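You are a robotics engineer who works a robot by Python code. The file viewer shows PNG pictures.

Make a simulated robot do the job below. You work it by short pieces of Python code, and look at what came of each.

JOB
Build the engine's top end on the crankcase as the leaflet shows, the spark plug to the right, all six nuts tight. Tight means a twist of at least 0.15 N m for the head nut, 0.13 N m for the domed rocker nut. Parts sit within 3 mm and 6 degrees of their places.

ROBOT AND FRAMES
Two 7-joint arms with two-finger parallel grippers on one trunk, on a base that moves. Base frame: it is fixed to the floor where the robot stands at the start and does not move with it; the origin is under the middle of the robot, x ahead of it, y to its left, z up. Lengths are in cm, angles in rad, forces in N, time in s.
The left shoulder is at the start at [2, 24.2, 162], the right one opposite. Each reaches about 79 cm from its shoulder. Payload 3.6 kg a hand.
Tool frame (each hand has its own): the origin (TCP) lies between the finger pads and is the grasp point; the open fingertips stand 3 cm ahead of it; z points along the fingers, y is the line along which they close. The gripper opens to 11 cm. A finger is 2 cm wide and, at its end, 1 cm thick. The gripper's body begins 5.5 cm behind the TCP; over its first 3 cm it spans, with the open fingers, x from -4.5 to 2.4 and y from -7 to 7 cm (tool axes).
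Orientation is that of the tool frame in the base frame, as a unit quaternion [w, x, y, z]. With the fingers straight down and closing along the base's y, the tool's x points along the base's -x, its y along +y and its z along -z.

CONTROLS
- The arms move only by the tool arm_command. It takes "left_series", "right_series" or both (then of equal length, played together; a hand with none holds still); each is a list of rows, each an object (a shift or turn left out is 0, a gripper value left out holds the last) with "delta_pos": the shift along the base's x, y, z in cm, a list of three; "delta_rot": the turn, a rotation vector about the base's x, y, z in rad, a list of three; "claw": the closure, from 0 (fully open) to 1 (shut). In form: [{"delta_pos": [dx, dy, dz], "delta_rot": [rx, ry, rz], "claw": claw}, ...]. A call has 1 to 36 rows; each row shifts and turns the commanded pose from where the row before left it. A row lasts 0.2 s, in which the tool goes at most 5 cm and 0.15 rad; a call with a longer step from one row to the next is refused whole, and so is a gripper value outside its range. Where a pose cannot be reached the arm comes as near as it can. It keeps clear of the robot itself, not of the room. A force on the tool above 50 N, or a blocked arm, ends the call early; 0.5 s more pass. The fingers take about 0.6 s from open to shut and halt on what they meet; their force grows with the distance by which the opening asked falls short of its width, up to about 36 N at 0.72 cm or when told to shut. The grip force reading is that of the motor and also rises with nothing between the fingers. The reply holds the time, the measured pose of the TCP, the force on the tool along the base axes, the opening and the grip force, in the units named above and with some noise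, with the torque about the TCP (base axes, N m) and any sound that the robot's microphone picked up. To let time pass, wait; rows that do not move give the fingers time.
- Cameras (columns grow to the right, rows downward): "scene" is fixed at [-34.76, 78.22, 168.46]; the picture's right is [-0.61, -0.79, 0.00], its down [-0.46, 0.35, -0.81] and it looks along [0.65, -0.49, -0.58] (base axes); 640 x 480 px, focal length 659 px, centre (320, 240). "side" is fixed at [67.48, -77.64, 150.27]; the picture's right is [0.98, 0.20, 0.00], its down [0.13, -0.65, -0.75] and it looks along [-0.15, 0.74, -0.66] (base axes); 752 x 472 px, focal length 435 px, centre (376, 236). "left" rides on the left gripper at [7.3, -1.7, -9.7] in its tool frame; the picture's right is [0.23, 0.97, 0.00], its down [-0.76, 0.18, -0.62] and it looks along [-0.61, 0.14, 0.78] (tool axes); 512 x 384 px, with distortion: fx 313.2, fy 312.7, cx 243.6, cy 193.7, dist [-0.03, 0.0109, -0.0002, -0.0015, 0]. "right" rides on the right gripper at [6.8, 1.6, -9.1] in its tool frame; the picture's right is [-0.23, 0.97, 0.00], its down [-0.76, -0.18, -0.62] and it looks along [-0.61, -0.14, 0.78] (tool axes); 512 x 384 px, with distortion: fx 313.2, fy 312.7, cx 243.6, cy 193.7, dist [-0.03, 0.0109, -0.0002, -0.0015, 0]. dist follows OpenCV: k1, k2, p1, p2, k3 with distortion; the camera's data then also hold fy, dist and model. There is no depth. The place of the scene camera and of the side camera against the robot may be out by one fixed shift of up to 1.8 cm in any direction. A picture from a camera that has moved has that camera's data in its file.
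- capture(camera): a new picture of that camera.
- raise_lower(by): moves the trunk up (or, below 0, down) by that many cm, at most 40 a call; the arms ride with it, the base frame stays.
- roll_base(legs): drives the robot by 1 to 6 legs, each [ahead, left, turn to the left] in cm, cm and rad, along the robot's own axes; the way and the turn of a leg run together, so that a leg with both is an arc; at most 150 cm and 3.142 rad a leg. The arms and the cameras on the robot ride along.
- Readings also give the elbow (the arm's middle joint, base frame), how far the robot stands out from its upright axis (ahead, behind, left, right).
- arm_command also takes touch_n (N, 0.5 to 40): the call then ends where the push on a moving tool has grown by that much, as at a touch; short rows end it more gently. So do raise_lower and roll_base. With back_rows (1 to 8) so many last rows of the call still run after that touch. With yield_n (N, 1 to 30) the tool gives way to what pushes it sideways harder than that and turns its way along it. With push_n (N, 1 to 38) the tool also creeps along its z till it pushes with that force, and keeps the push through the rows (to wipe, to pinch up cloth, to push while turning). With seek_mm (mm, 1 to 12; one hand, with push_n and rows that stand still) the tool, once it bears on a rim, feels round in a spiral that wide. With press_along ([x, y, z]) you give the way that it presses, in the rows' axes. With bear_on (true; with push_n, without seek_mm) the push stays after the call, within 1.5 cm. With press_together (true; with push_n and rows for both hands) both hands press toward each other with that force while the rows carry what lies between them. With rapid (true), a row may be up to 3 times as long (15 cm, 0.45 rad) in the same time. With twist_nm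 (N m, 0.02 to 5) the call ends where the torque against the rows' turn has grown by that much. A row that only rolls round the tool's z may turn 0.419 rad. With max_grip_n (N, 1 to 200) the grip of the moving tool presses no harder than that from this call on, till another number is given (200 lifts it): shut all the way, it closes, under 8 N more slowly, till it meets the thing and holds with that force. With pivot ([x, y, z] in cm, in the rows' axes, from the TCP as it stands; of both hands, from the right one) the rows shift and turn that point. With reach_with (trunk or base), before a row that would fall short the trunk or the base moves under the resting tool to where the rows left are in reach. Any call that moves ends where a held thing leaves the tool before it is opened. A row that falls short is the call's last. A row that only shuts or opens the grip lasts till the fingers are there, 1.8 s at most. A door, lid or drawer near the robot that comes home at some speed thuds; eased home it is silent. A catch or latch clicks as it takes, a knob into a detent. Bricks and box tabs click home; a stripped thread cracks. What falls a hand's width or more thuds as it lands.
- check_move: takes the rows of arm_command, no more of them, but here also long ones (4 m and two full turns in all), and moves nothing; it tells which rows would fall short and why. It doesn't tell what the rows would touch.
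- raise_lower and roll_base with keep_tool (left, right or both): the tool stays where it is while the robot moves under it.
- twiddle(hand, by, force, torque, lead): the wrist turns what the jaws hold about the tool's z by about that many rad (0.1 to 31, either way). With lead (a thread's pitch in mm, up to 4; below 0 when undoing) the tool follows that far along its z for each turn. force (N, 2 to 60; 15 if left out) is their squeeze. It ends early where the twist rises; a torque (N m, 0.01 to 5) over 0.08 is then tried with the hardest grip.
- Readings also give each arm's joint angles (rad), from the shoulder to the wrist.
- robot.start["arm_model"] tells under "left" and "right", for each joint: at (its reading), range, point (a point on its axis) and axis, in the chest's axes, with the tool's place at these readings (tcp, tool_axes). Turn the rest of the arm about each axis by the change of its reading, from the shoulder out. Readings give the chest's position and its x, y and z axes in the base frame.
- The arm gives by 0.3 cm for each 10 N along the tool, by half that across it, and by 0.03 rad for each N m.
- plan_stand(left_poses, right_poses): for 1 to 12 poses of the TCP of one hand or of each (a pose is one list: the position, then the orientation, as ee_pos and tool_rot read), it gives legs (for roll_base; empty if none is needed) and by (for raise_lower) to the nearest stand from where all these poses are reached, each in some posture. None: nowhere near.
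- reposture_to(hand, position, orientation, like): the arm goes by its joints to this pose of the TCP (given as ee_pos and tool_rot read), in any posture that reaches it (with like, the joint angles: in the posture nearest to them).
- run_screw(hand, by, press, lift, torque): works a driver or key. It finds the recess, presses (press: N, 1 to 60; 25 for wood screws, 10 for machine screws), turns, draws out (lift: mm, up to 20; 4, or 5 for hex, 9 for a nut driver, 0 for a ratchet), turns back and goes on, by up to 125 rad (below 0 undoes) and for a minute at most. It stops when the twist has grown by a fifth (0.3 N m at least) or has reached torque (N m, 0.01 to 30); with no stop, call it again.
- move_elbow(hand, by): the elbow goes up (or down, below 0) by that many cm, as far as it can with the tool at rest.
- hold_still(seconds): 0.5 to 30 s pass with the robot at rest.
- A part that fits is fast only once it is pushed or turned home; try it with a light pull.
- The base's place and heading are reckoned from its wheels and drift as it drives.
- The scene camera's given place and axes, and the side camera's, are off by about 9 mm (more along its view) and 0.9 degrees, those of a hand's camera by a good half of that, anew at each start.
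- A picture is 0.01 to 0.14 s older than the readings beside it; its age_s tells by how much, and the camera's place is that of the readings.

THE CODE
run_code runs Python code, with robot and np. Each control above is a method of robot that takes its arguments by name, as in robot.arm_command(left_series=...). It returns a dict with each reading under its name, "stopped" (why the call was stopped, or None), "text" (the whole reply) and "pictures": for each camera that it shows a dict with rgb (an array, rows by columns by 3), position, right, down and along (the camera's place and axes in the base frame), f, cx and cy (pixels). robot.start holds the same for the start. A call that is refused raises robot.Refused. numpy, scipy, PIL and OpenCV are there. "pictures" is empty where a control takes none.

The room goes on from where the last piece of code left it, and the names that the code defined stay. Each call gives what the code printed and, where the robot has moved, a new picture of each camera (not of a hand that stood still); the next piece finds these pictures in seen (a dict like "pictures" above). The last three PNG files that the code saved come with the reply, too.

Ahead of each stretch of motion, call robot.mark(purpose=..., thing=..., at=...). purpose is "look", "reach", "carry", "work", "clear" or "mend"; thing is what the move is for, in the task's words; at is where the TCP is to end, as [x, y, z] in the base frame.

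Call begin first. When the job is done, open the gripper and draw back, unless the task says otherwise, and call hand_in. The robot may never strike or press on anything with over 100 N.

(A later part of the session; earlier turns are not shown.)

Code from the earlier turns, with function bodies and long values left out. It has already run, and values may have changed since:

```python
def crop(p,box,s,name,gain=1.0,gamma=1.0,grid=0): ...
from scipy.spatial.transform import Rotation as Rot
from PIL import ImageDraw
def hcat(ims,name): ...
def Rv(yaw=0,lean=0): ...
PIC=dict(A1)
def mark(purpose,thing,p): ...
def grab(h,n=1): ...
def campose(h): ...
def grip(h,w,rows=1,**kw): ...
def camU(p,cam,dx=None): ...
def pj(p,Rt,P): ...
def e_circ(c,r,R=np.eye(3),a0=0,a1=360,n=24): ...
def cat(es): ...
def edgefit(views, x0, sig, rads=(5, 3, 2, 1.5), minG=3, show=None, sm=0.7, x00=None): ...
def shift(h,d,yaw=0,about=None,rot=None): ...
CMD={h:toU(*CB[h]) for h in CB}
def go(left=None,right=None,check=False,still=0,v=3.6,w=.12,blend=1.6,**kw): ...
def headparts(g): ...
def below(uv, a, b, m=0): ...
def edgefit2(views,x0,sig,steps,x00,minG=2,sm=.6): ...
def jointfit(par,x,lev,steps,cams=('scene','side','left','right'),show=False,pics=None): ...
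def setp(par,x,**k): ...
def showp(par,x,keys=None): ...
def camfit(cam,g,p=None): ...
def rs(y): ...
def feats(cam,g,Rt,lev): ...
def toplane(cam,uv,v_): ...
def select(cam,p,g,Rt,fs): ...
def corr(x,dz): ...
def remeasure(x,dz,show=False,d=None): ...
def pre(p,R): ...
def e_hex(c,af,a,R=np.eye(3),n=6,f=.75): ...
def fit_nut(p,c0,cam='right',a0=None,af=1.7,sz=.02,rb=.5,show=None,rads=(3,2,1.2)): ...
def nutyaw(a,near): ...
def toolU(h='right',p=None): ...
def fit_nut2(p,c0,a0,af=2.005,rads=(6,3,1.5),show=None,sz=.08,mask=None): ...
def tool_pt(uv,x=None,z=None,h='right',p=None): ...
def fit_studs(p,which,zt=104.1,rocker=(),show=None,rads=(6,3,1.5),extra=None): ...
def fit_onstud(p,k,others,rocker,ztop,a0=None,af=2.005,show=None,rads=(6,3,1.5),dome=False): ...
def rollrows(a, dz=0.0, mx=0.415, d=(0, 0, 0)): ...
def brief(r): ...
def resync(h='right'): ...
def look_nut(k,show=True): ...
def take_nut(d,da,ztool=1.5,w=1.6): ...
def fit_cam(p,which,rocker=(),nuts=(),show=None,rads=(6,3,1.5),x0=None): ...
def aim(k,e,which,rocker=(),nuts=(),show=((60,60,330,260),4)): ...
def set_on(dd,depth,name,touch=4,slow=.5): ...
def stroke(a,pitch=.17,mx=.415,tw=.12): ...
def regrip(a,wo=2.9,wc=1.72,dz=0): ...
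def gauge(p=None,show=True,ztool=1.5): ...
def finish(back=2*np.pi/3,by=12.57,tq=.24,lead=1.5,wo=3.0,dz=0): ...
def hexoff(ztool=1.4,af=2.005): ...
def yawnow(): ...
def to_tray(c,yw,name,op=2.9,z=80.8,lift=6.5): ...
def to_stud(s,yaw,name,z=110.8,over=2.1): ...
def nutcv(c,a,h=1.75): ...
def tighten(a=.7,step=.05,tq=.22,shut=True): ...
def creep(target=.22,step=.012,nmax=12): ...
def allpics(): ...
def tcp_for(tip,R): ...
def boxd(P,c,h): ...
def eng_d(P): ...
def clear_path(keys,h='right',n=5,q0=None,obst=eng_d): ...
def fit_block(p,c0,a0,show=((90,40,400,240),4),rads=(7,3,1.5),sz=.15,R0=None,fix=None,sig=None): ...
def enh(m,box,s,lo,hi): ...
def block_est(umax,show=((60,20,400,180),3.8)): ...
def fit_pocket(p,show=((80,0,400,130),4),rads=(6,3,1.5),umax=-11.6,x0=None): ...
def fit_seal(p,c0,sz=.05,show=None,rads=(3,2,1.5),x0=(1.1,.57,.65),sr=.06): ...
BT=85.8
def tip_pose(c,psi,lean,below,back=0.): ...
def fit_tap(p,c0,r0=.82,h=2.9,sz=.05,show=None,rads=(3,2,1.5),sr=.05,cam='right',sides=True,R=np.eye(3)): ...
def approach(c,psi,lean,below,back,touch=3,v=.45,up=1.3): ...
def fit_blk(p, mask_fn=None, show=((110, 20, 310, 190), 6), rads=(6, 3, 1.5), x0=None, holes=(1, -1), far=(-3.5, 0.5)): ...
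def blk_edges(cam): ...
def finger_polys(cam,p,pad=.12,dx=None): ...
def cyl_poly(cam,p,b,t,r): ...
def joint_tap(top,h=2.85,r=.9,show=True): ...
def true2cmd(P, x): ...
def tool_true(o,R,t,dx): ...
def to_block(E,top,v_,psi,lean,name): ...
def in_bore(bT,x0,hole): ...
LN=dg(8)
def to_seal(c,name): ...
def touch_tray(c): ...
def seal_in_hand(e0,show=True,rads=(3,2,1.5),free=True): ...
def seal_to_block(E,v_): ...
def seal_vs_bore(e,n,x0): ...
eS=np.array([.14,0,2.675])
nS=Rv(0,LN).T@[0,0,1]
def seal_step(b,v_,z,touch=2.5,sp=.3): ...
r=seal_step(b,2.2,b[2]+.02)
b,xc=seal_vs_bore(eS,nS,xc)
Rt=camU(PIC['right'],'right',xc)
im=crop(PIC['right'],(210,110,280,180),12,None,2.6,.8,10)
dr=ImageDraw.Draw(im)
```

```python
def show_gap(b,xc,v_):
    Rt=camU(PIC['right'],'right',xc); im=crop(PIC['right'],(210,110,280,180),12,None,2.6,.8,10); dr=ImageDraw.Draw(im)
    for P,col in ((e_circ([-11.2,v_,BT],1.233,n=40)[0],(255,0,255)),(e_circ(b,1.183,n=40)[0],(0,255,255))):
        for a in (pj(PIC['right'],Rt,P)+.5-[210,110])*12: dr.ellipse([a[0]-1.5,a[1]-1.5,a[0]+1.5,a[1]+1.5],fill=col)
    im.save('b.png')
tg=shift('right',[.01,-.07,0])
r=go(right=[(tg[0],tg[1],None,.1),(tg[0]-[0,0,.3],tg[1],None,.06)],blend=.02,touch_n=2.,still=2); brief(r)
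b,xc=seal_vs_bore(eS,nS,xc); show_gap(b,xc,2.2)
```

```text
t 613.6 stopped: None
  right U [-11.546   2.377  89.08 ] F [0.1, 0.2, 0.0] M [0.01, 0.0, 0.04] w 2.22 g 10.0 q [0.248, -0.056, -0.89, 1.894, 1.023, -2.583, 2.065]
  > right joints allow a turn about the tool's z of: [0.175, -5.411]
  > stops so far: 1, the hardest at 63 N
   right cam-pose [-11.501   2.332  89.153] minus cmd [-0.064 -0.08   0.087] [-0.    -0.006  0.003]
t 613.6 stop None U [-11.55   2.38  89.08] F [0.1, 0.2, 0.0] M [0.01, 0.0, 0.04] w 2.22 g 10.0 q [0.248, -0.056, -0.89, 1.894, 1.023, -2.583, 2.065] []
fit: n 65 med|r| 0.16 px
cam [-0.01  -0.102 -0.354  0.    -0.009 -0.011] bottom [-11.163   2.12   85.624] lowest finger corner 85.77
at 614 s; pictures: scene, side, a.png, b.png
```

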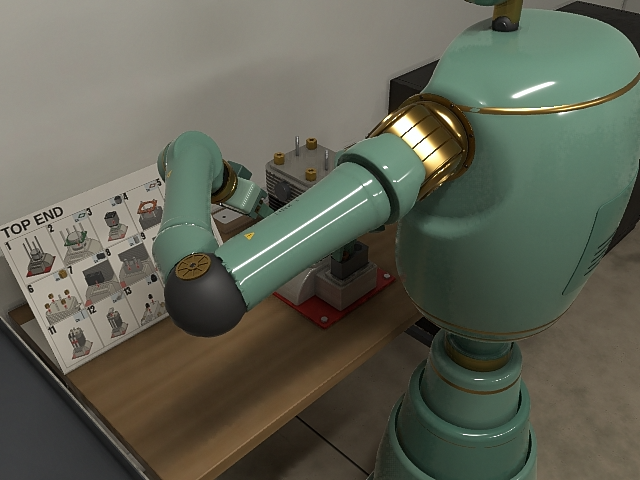

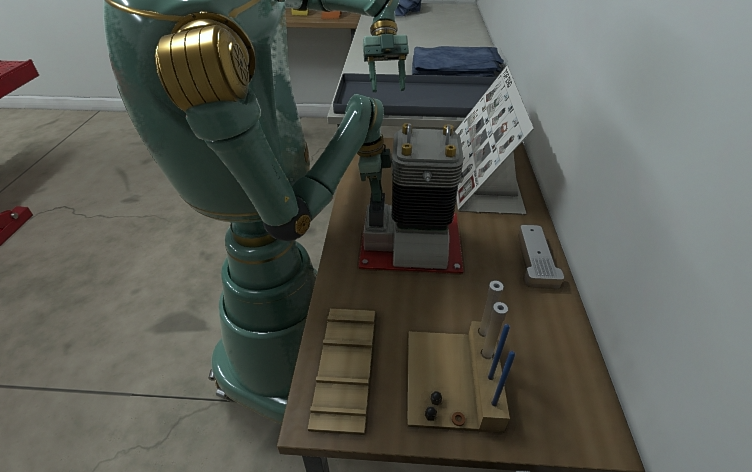

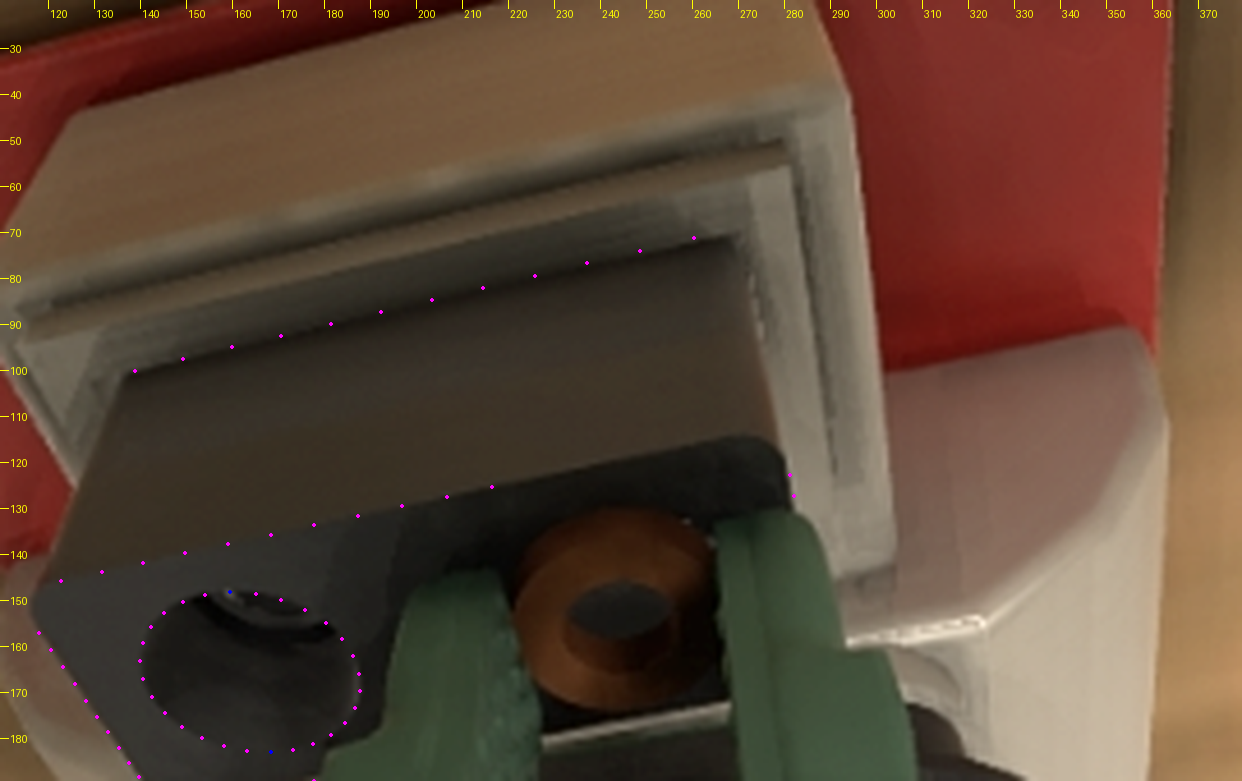

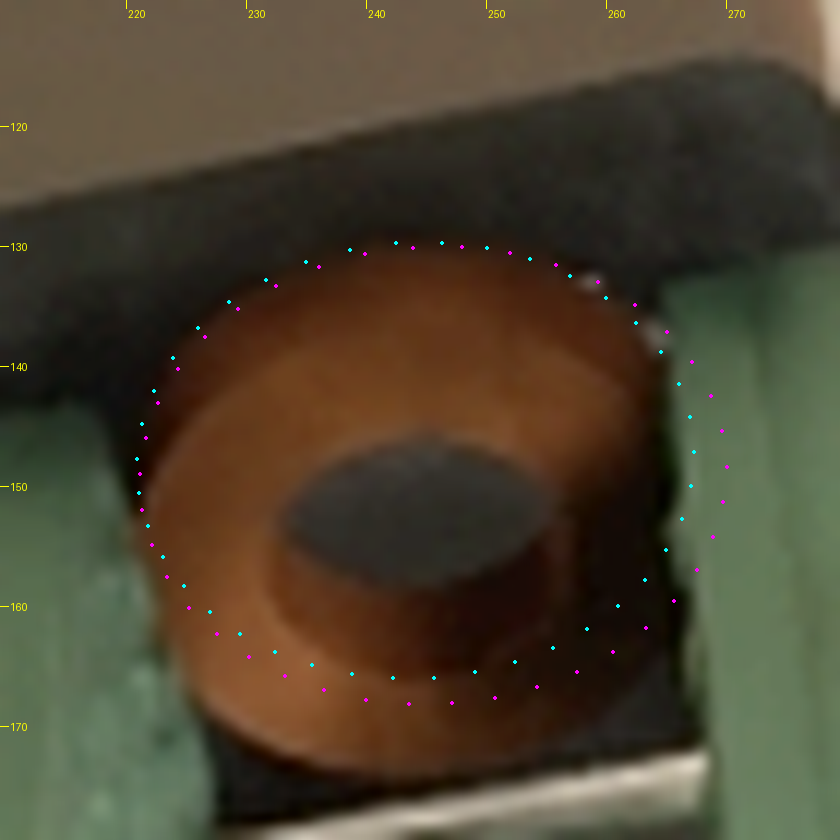

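```python
r=go(right=[shift('right',[0,.02,-.24])+(None,.05)],touch_n=1.6,still=2); brief(r)
b,xc=seal_vs_bore(eS,nS,xc); show_gap(b,xc,2.2); seal_in_hand(eS,show=False)
```

```text
t 615.0 stopped: stopped in row 4 (right hand): the force on the tool changed by as much as was asked; the commanded pose now lies on the row's line, as far along as the tool got
  right U [-11.643   2.329  89.1  ] F [0.7, -0.9, 1.8] M [-0.05, 0.03, 0.02] w 2.22 g 9.7 q [0.248, -0.058, -0.892, 1.888, 1.021, -2.58, 2.063]
  > right joints allow a turn about the tool's z of: [0.0, -5.411]
  > stops so far: 1, the hardest at 63 N
  > stopped in row 4 (right hand): the force on the tool changed by as much as was asked; the commanded pose now lies on the row's line, as far along as the tool got
   right cam-pose [-11.57    2.343  89.103] minus cmd [-0.133 -0.088  0.278] [-0.    -0.005  0.002]
  cmd reset to [-11.437   2.412  89.066]
t 615.0 stop stopped in row 4 (right hand): the force on the tool changed by as much as was asked; the commanded pose now lies on the row's line, as far along as the tool got U [-11.64   2.33  89.1 ] F [0.7, -0.9, 1.8] M [-0.05, 0.03, 0.02] w 2.22 g 9.7 q [0.248, -0.058, -0.892, 1.888, 1.021, -2.58, 2.063] []
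fit: n 60 med|r| 0.14 px
cam [ 0.057 -0.075 -0.374  0.    -0.009 -0.011] bottom [-11.166   2.165  85.555] lowest finger corner 85.70
fit: n 70 med|r| 0.33 px
top centre in tool [-0.081 -0.047  3.048] tilt (world) [-0.038 -0.047] sd [0.059 0.013 0.075 0.013 0.013] bottom below corner 0.49
at 615 s; pictures: scene, side, a.png, b.png
```

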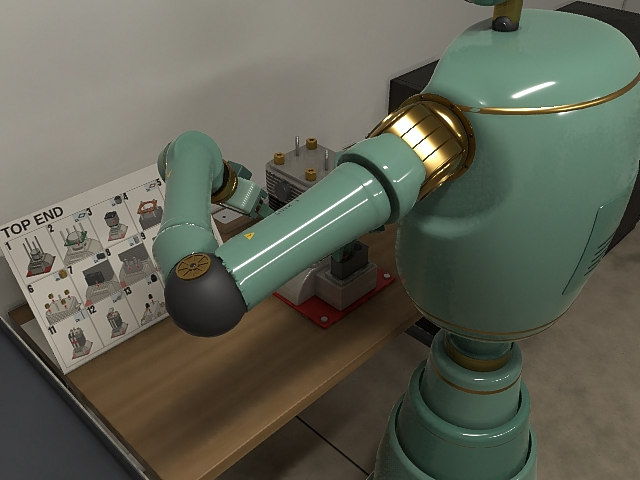

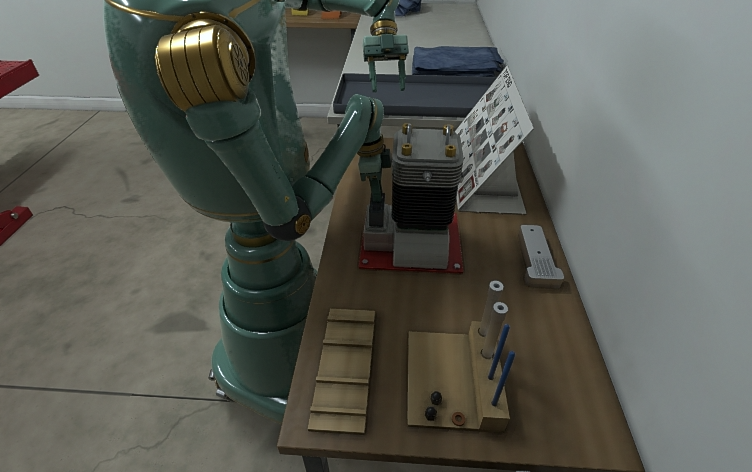

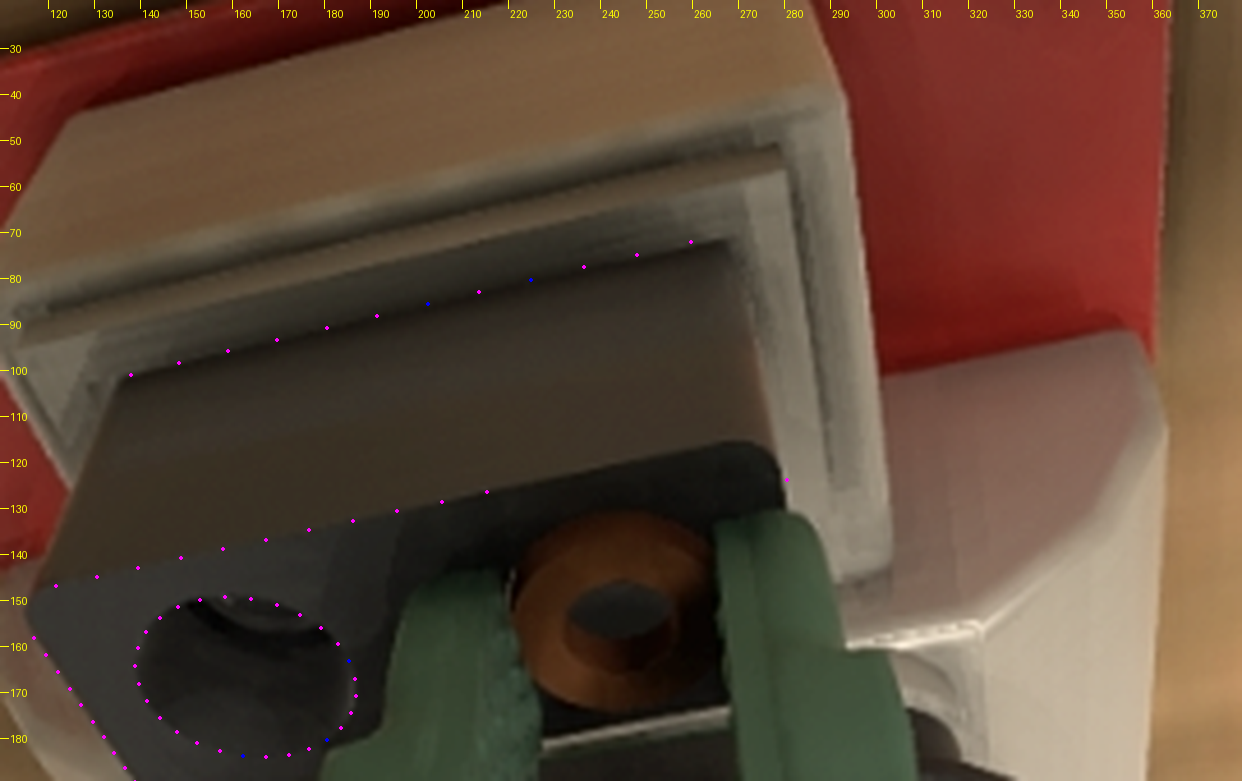

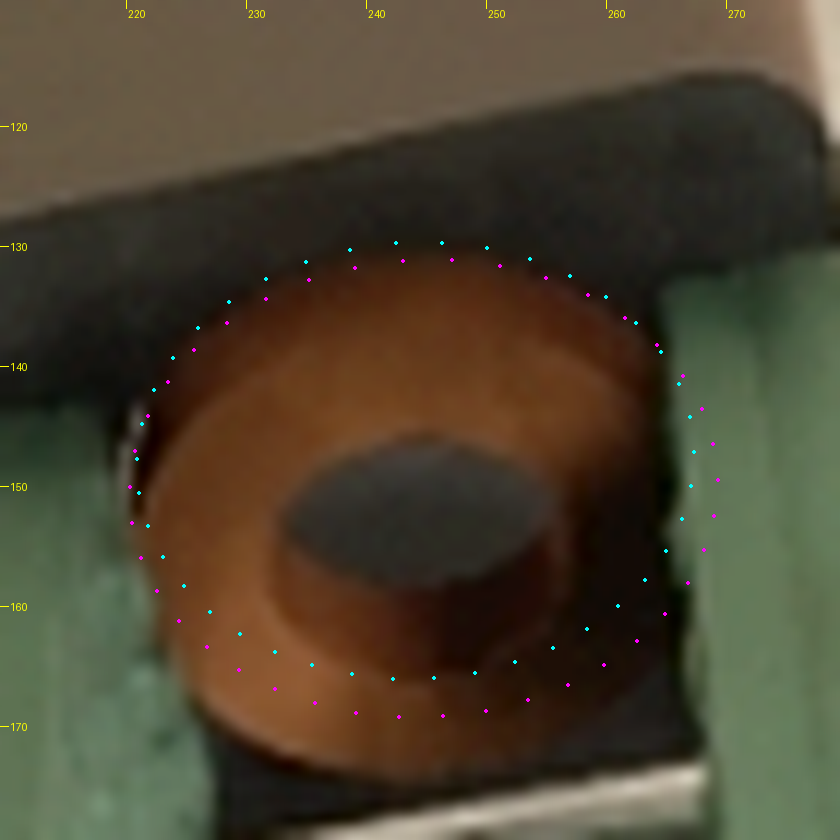

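```python
mark('clear','seal',CMD['right'][0])
r=grip('right',3.0,rows=3); brief(r)
grab('right',12); grab('left',12)
hcat([crop(PIC['right'],(130,100,300,200),6,None,gain=2.6,gamma=.8),crop(PIC['left'],(150,10,230,80),8,None,gain=2)],'a.png')
```

```text
t 615.7 stopped: None
  right U [-11.688   2.294  89.1  ] F [0.6, 0.4, 1.6] M [-0.02, -0.02, 0.01] w 3.01 g 0.0 q [0.246, -0.056, -0.892, 1.892, 1.021, -2.583, 2.065]
  > right joints allow a turn about the tool's z of: [0.0, -5.411]
  > stops so far: 1, the hardest at 63 N
   right cam-pose [-11.616   2.306  89.103] minus cmd [-0.179 -0.106  0.037] [-0.001 -0.005  0.002]
t 615.7 stop None U [-11.69   2.29  89.1 ] F [0.6, 0.4, 1.6] M [-0.02, -0.02, 0.01] w 3.01 g 0.0 q [0.246, -0.056, -0.892, 1.892, 1.021, -2.583, 2.065] []
at 616 s; pictures: scene, right, side, a.png
```

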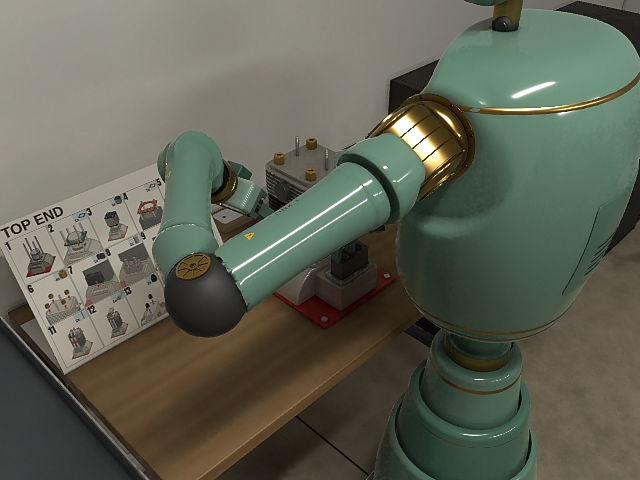

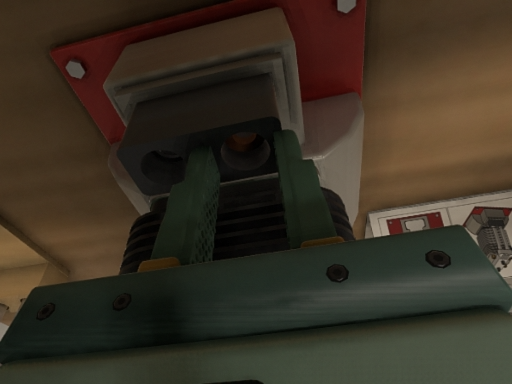

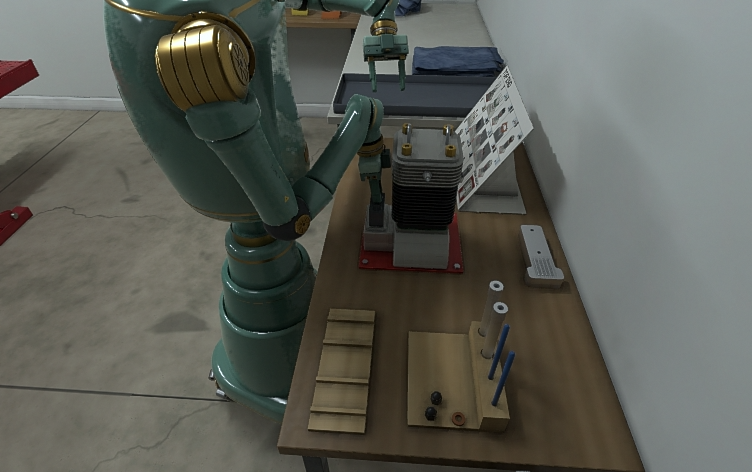

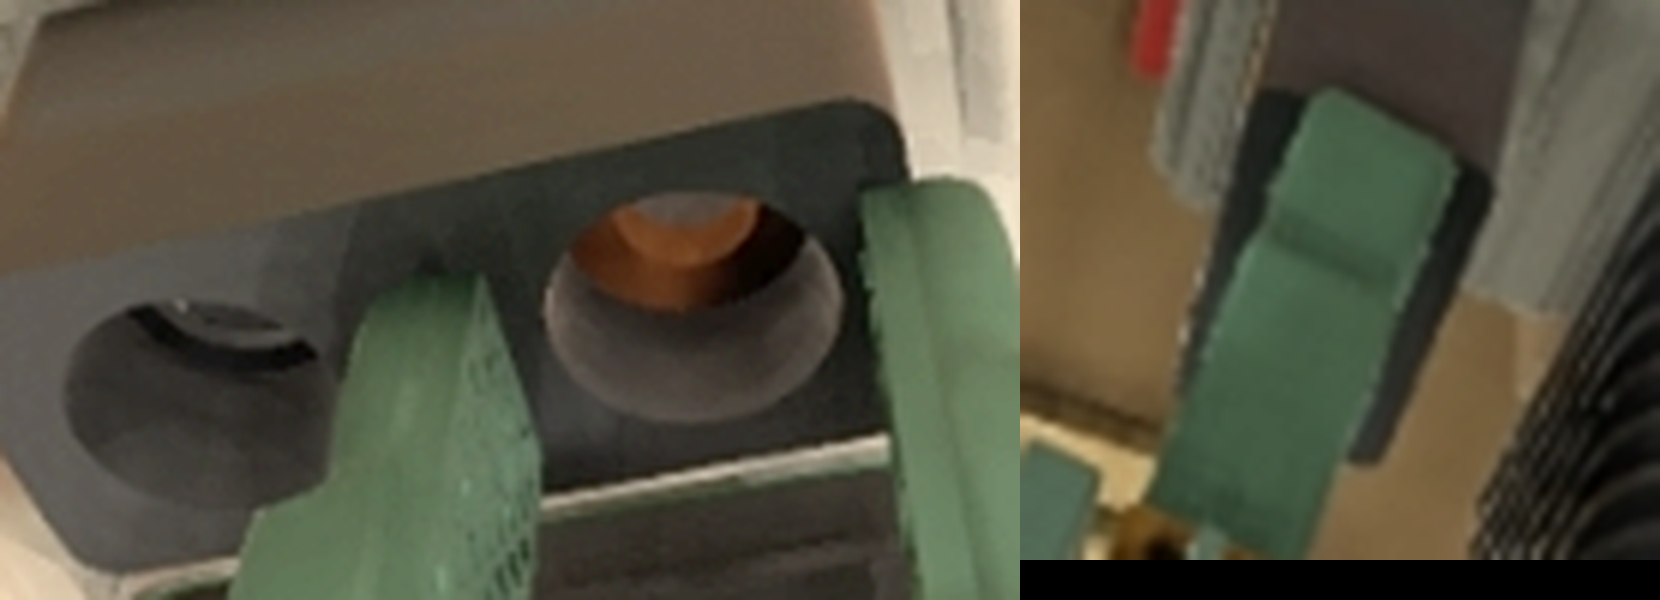

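```python
def seal_depth(v_,xc):
    b,xc=in_bore(np.zeros(3),xc,None); Rt=camU(PIC['right'],'right',xc); eye=Rt[1]; a=np.degrees(np.arctan2(eye[1]-v_,eye[0]+11.2))
    def f(x):
        Q=Rot.from_rotvec([x[3],x[4],0]).as_matrix(); return (Rt,)+cat([e_circ(x[:3],1.183,Q,a0=a+130,a1=a+230,n=14),e_circ(x[:3],.635,Q,a0=a+100,a1=a+260,n=14),e_circ(x[:3]-Q[:,2]*.6,.635,Q,a0=a+135,a1=a+225,n=8)])
    x,sd=edgefit([(PIC['right'],f)],[-11.2,v_,84.4,0,0],[.03,.03,.3,.05,.05],rads=(3,2,1.5),minG=1,show=[((200,110,290,190),9)]); print('seal top',x,sd)
seal_depth(2.2,xc)
import shutil; shutil.copy('a.png','b.png')
se2=np.array([6.49,-48.56,75.5])
r=to_seal(se2,'seal')
sx=fit_seal(PIC['right'],se2,sz=.05,show=[((170,50,320,190),6)],rads=(7,4,2,1.5),x0=(1.183,.635,.6),sr=.03); print(sx)
```

```text
fit: n 57 med|r| 0.15 px
cam [ 0.037 -0.053 -0.354  0.    -0.01  -0.01 ] bottom [-11.508   2.154  88.843] lowest finger corner 85.73
fit: n 35 med|r| 0.09 px
seal top [-11.196   2.167  84.326   0.003   0.017] [0.029 0.013 0.041 0.022 0.021]
[-11.5   2.4  90.9] e 0.00 [ 0.21 -0.13 -0.83  1.92  1.06 -2.73  2.09] el [-29. -19.  98.] room fore/wrist/body/cam [ 4.1  3.2  0.3 10.4]
[-12.   -4.   91.5] e 0.00 [ 0.07 -0.03 -0.72  2.15  1.05 -2.78  1.99] el [-32. -23.  97.] room fore/wrist/body/cam [ 5.4  4.5  0.5 10.6]
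[-10.5 -14.   90. ] e 0.00 [ 0.02  0.27 -0.54  2.28  1.16 -2.59  1.81] el [-32. -33.  97.] room fore/wrist/body/cam [ 5.8  4.9  0.7 10.7]
[ -3. -25.  88.] e 0.00 [ 0.07  0.5  -0.27  2.09  1.22 -2.23  1.39] el [-29. -40. 100.] room fore/wrist/body/cam [ 7.7  6.8  2.4 11.4]
[  5.6 -48.6  83.5] e 0.00 [ 0.18  0.72  0.04  1.38  1.24 -1.7   0.5 ] el [-26. -46. 105.] room fore/wrist/body/cam [14.  13.1 10.5 16.2]
[  6.1 -48.6  80.1] e 0.00 [ 0.23  0.68  0.    1.24  1.15 -1.58  0.4 ] el [-25. -45. 104.] room fore/wrist/body/cam [30.9 30.9 29.9 32.9]
20 rows: every row is in reach
t 620.5 stopped: None
  right U [  6.011 -48.525  80.08 ] F [0.2, 0.0, -0.3] M [-0.01, -0.02, 0.0] w 3.31 g 0.0 q [0.23, 0.757, -0.117, 1.248, 1.22, -1.511, 0.435]
  > right joints allow a turn about the tool's z of: [4.189, -3.491]
  > stops so far: 1, the hardest at 63 N
   right cam-pose [  5.979 -48.566  80.096] minus cmd [-0.094 -0.006  0.025] [ 0.002 -0.002  0.001]
fit: n 46 med|r| 0.08 px
[  6.467 -48.504  75.499   1.181   0.635   0.605]
at 621 s; pictures: scene, right, side, b.png, a.png
```

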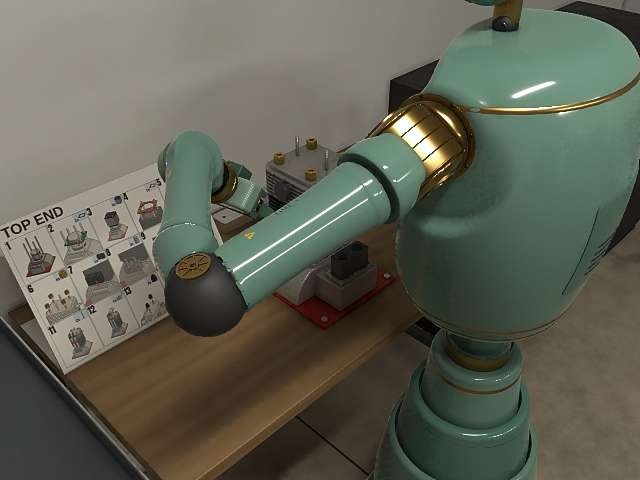

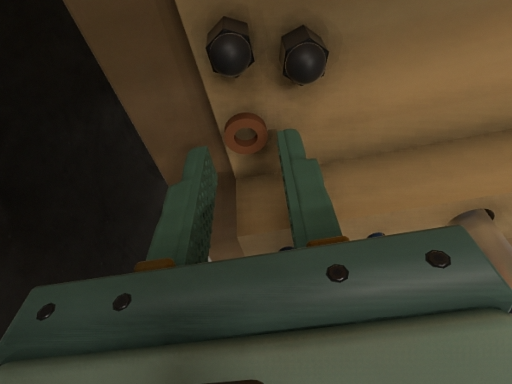

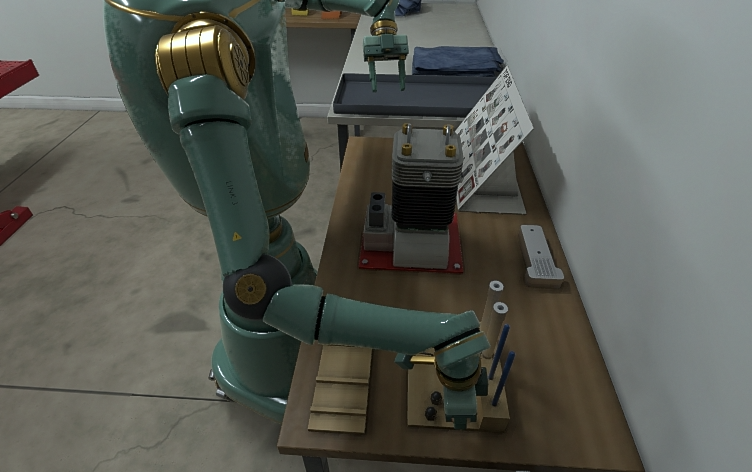

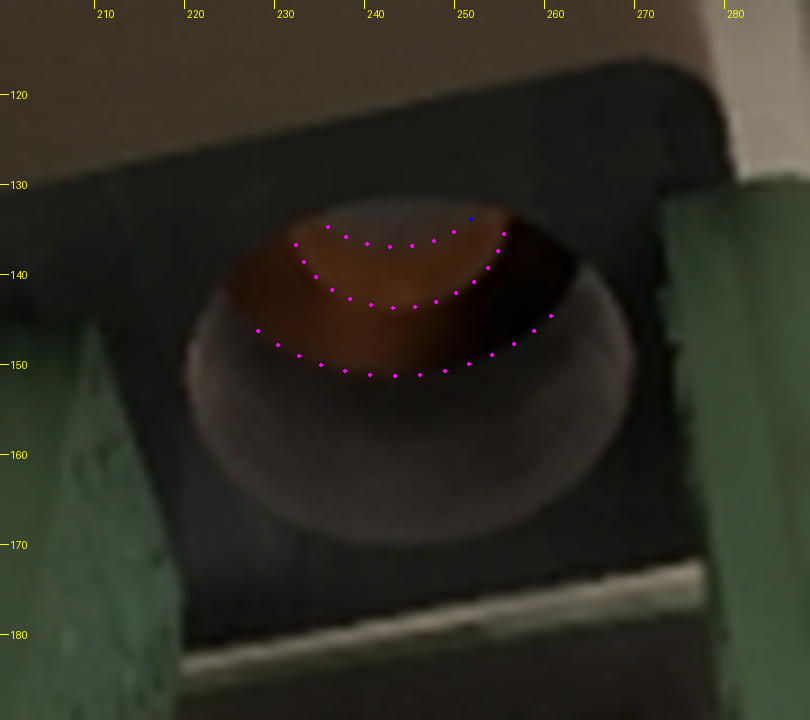

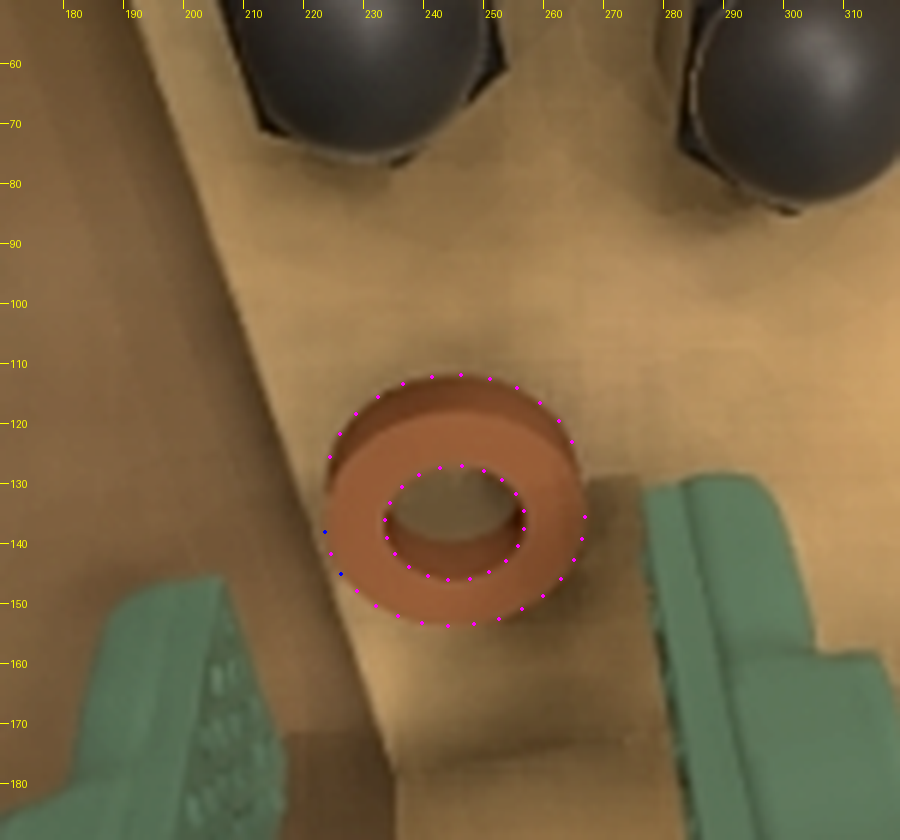

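```python
p,R=campose('right'); Rg=Rv(0,LN); g=sx[:3]-Rg@[.14,0,2.68]; tg=shift('right',g-p+[-.1,-.05,0]); print(g-p)
r=go(right=[(tg[0]+[-.1,0,.9],tg[1],None,.6),(tg[0],tg[1],None,.35)],blend=.5,touch_n=3,still=2); grab('right',12)
e,n=seal_in_hand(np.array([.14,0,2.68]),rads=(5,3,2,1.5))
```

```text
[ 0.254  0.062 -1.923]
t 622.1 stopped: None
  right U [  6.138 -48.482  78.17 ] F [-0.2, 0.3, 0.2] M [-0.07, 0.03, 0.0] w 3.31 g 0.0 q [0.258, 0.724, -0.136, 1.164, 1.18, -1.447, 0.375]
  > right joints allow a turn about the tool's z of: [4.189, -3.491]
  > stops so far: 1, the hardest at 63 N
   right cam-pose [  6.052 -48.472  78.037] minus cmd [-0.174  0.075 -0.11 ] [ 0.002 -0.001 -0.   ]
fit: n 74 med|r| 0.06 px
top centre in tool [0.035 0.047 2.615] tilt (world) [-0.004 -0.004] sd [0.037 0.008 0.047 0.01  0.007] bottom below corner 0.08
at 622 s; pictures: scene, right, side, a.png
```

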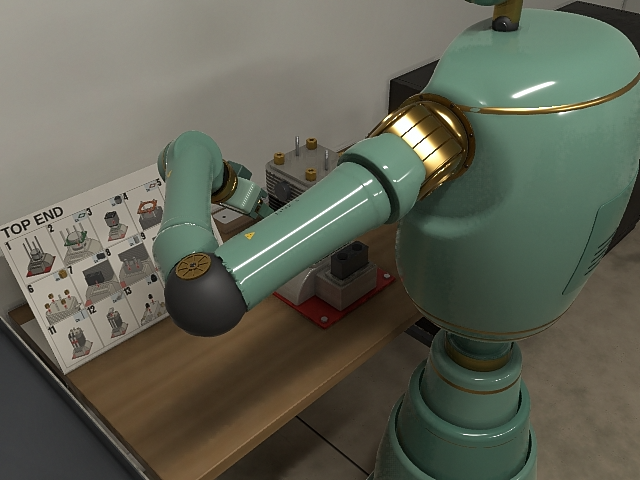

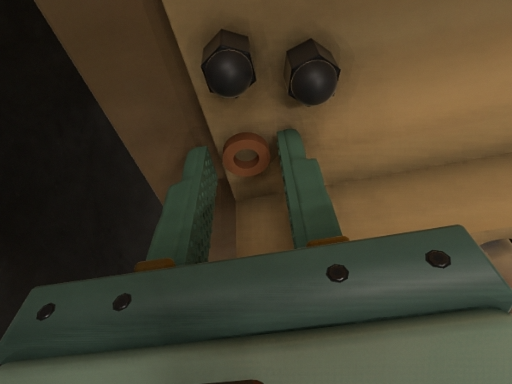

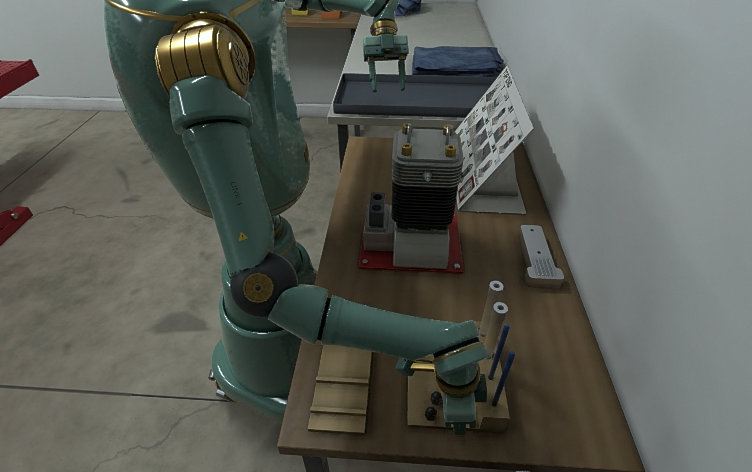

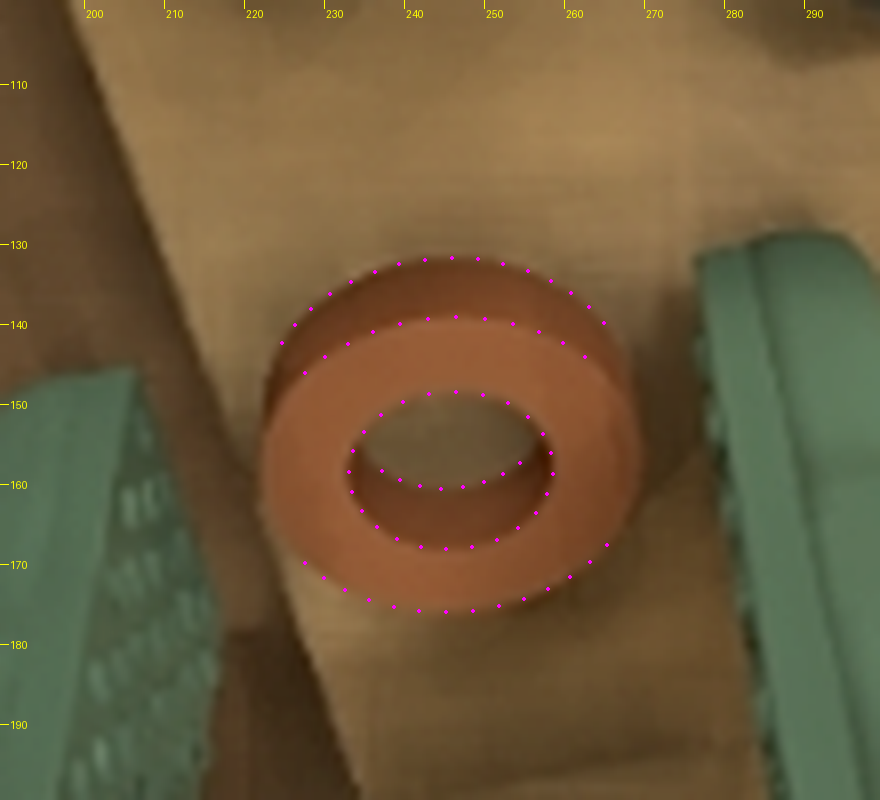

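```python
go(right=[shift('right',[.09,.03,.09])+(None,.4)])
r=grip('right',2.0,rows=2); brief(r); grab('right',16)
eS2,nS2=seal_in_hand(np.array([.13,0,2.69]))
```

```text
t 623.0 stopped: None
  right U [  6.17  -48.466  78.16 ] F [0.4, -0.6, 0.4] M [0.01, 0.05, -0.02] w 3.31 g 0.1 q [0.26, 0.726, -0.136, 1.164, 1.182, -1.45, 0.377]
  > right joints allow a turn about the tool's z of: [4.189, -3.491]
  > stops so far: 1, the hardest at 63 N
   right cam-pose [  6.235 -48.559  78.199] minus cmd [-0.082 -0.041 -0.038] [ 0.003 -0.002 -0.001]
t 623.8 stopped: None
  right U [  6.211 -48.461  78.17 ] F [-0.7, 0.0, -1.2] M [-0.02, -0.02, -0.01] w 2.27 g 13.9 q [0.264, 0.724, -0.136, 1.161, 1.182, -1.452, 0.377]
  > right joints allow a turn about the tool's z of: [4.189, -3.491]
  > stops so far: 1, the hardest at 63 N
   right cam-pose [  6.27  -48.545  78.212] minus cmd [-0.047 -0.027 -0.025] [ 0.003 -0.001 -0.001]
t 623.8 stop None U [  6.21 -48.46  78.17] F [-0.7, 0.0, -1.2] M [-0.02, -0.02, -0.01] w 2.27 g 13.9 q [0.264, 0.724, -0.136, 1.161, 1.182, -1.452, 0.377] []
fit: n 73 med|r| 0.07 px
top centre in tool [0.149 0.006 2.61 ] tilt (world) [-0.006 -0.003] sd [0.038 0.008 0.049 0.01  0.008] bottom below corner 0.09
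at 624 s; pictures: scene, right, side, a.png
```

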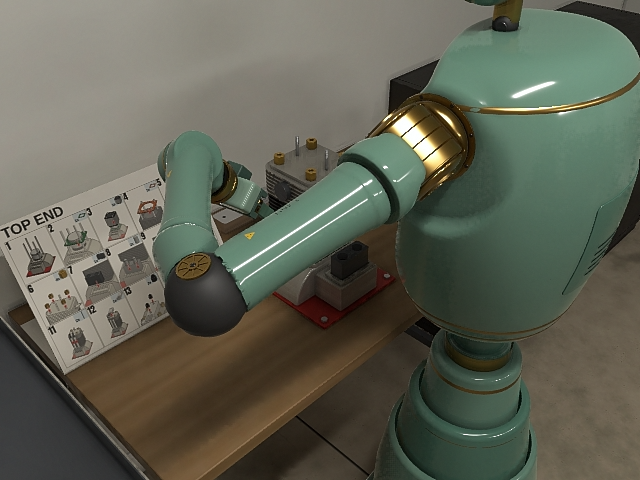

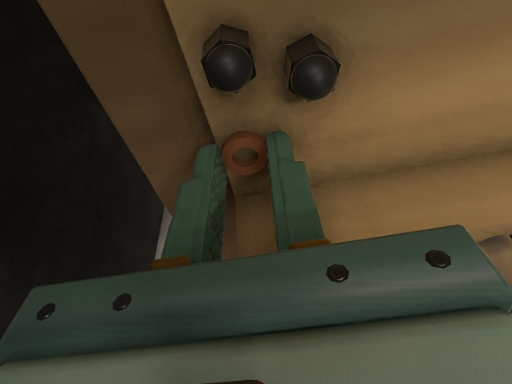

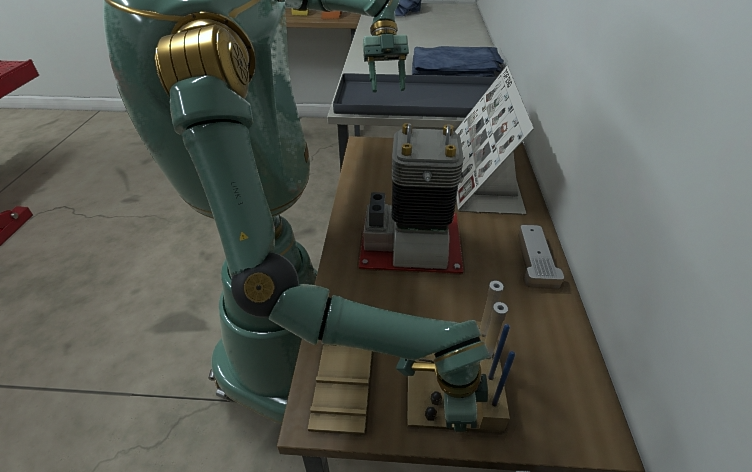

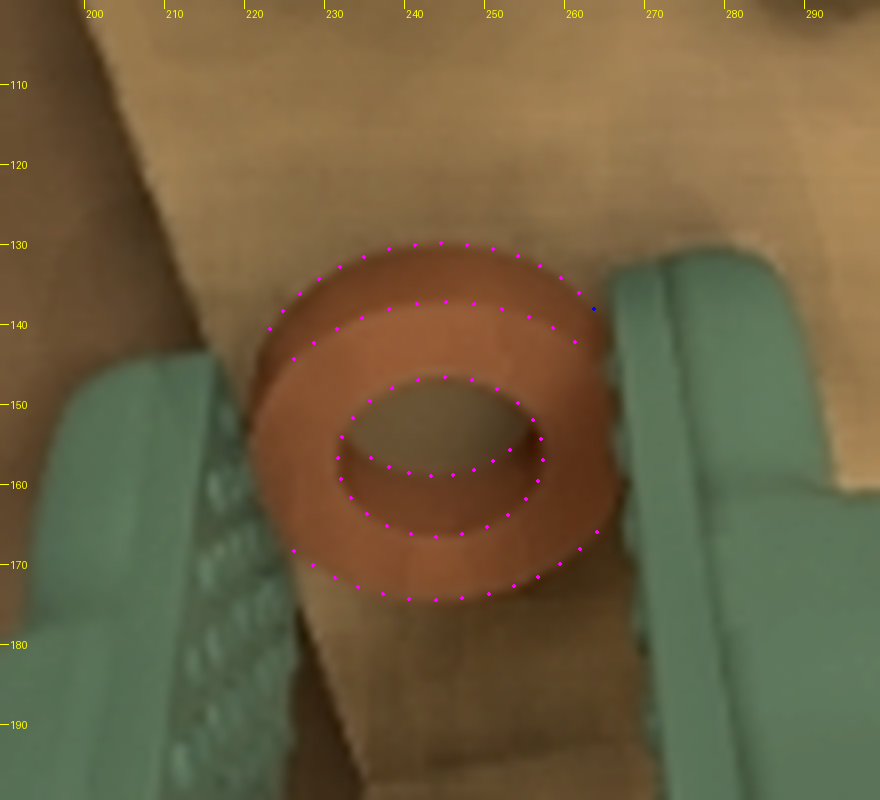

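```python
eS=np.array([.14,0.003,2.635])
r=seal_to_block(eS,-2.2); brief(r)
seal_in_hand(eS,show=False)
b,xc=seal_vs_bore(eS,nS,[0.0,-0.08,-0.33,0,-0.009,-0.008])
```

```text
[  6.3 -48.5  79. ] e 0.00 [ 0.26  0.74 -0.13  1.19  1.19 -1.48  0.4 ] el [-24. -46. 105.] room fore/wrist/body/cam [31.  30.9 31.  33.8]
[  5.5 -48.5  83. ] e 0.00 [ 0.19  0.81 -0.09  1.37  1.29 -1.6   0.52] el [-26. -48. 107.] room fore/wrist/body/cam [31.3 30.9 29.9 32.9]
[ -3. -28.  87.] e 0.00 [ 0.06  0.68 -0.31  2.07  1.23 -2.02  1.34] el [-29. -45. 103.] room fore/wrist/body/cam [12.8 11.9  8.9 15.8]
[-11.3 -15.   89.8] e 0.00 [ 0.06  0.4  -0.61  2.3   1.24 -2.54  1.91] el [-31. -36.  98.] room fore/wrist/body/cam [ 8.   7.1  3.1 12.5]
[-12.   -7.2  90.4] e 0.00 [ 0.12  0.14 -0.73  2.19  1.23 -2.76  2.09] el [-30. -28.  97.] room fore/wrist/body/cam [ 5.4  4.5  0.9 11. ]
[-11.5  -2.2  89.8] e 0.00 [ 0.2   0.04 -0.83  2.04  1.15 -2.69  2.11] el [-28. -25.  97.] room fore/wrist/body/cam [ 4.4  3.5  0.3 10.4]
20 rows: every row is in reach
t 628.5 stopped: None
  right U [-11.789  -2.343  89.86 ] F [-0.6, -0.1, -1.1] M [-0.01, 0.01, 0.01] w 2.28 g 14.1 q [0.19, 0.042, -0.824, 2.047, 1.143, -2.695, 2.103]
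  > right joints allow a turn about the tool's z of: [0.524, -5.411]
  > stops so far: 1, the hardest at 63 N
   right cam-pose [-11.655  -2.261  89.884] minus cmd [-0.126 -0.058  0.056] [ 0.003 -0.     0.   ]
t 628.5 stop None U [-11.79  -2.34  89.86] F [-0.6, -0.1, -1.1] M [-0.01, 0.01, 0.01] w 2.28 g 14.1 q [0.19, 0.042, -0.824, 2.047, 1.143, -2.695, 2.103] []
fit: n 70 med|r| 0.14 px
top centre in tool [ 0.111 -0.002  2.691] tilt (world) [-0.009  0.003] sd [0.04  0.01  0.052 0.011 0.008] bottom below corner 0.17
fit: n 72 med|r| 0.16 px
cam [-0.098 -0.07  -0.294 -0.    -0.009 -0.009] bottom [-11.424  -2.407  86.452] lowest finger corner 86.56
at 629 s; pictures: scene, right, side, a.png
```

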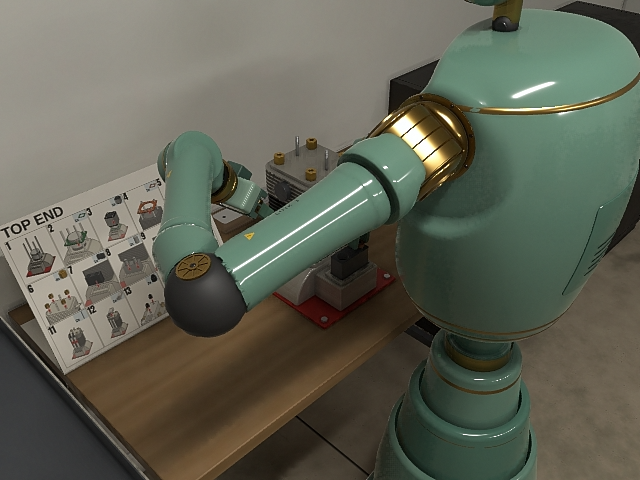

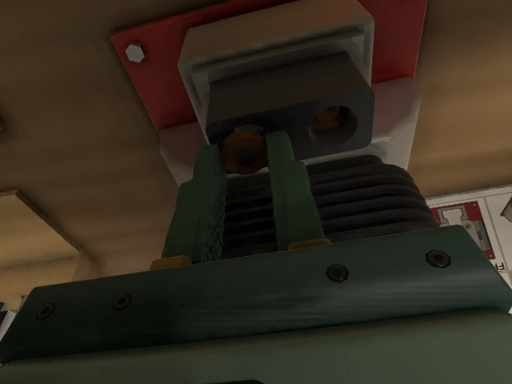

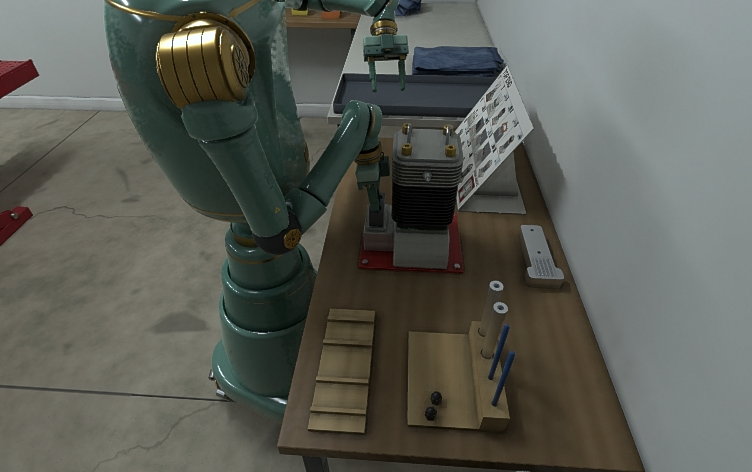

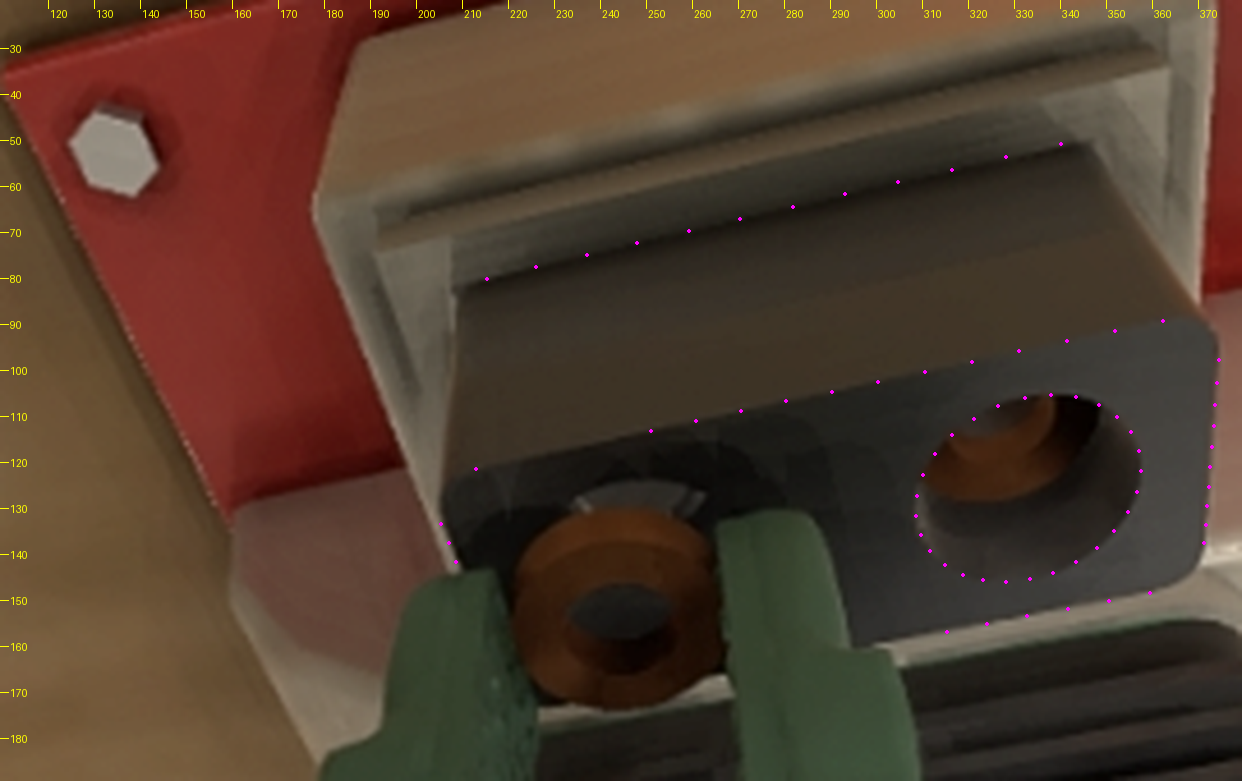

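```python
r=go(right=[shift('right',[.19,.24,-.44])+(None,.3)],touch_n=2.5,still=2)
b,xc=seal_vs_bore(eS,nS,xc); show_gap(b,xc,-2.2)
```

```text
t 629.9 stopped: None
  right U [-11.411  -2.08   89.23 ] F [0.9, 0.1, -0.1] M [0.03, -0.01, 0.0] w 2.28 g 12.9 q [0.222, 0.068, -0.853, 2.025, 1.136, -2.637, 2.101]
  > right joints allow a turn about the tool's z of: [0.524, -5.411]
  > stops so far: 1, the hardest at 63 N
   right cam-pose [-11.551  -2.226  89.373] minus cmd [-0.213 -0.263 -0.016] [ 0.004 -0.    -0.001]
fit: n 68 med|r| 0.17 px
cam [ 0.039  0.066 -0.341 -0.    -0.009 -0.007] bottom [-11.18   -2.221  85.895] lowest finger corner 86.01
at 630 s; pictures: scene, right, side, a.png, b.png
```

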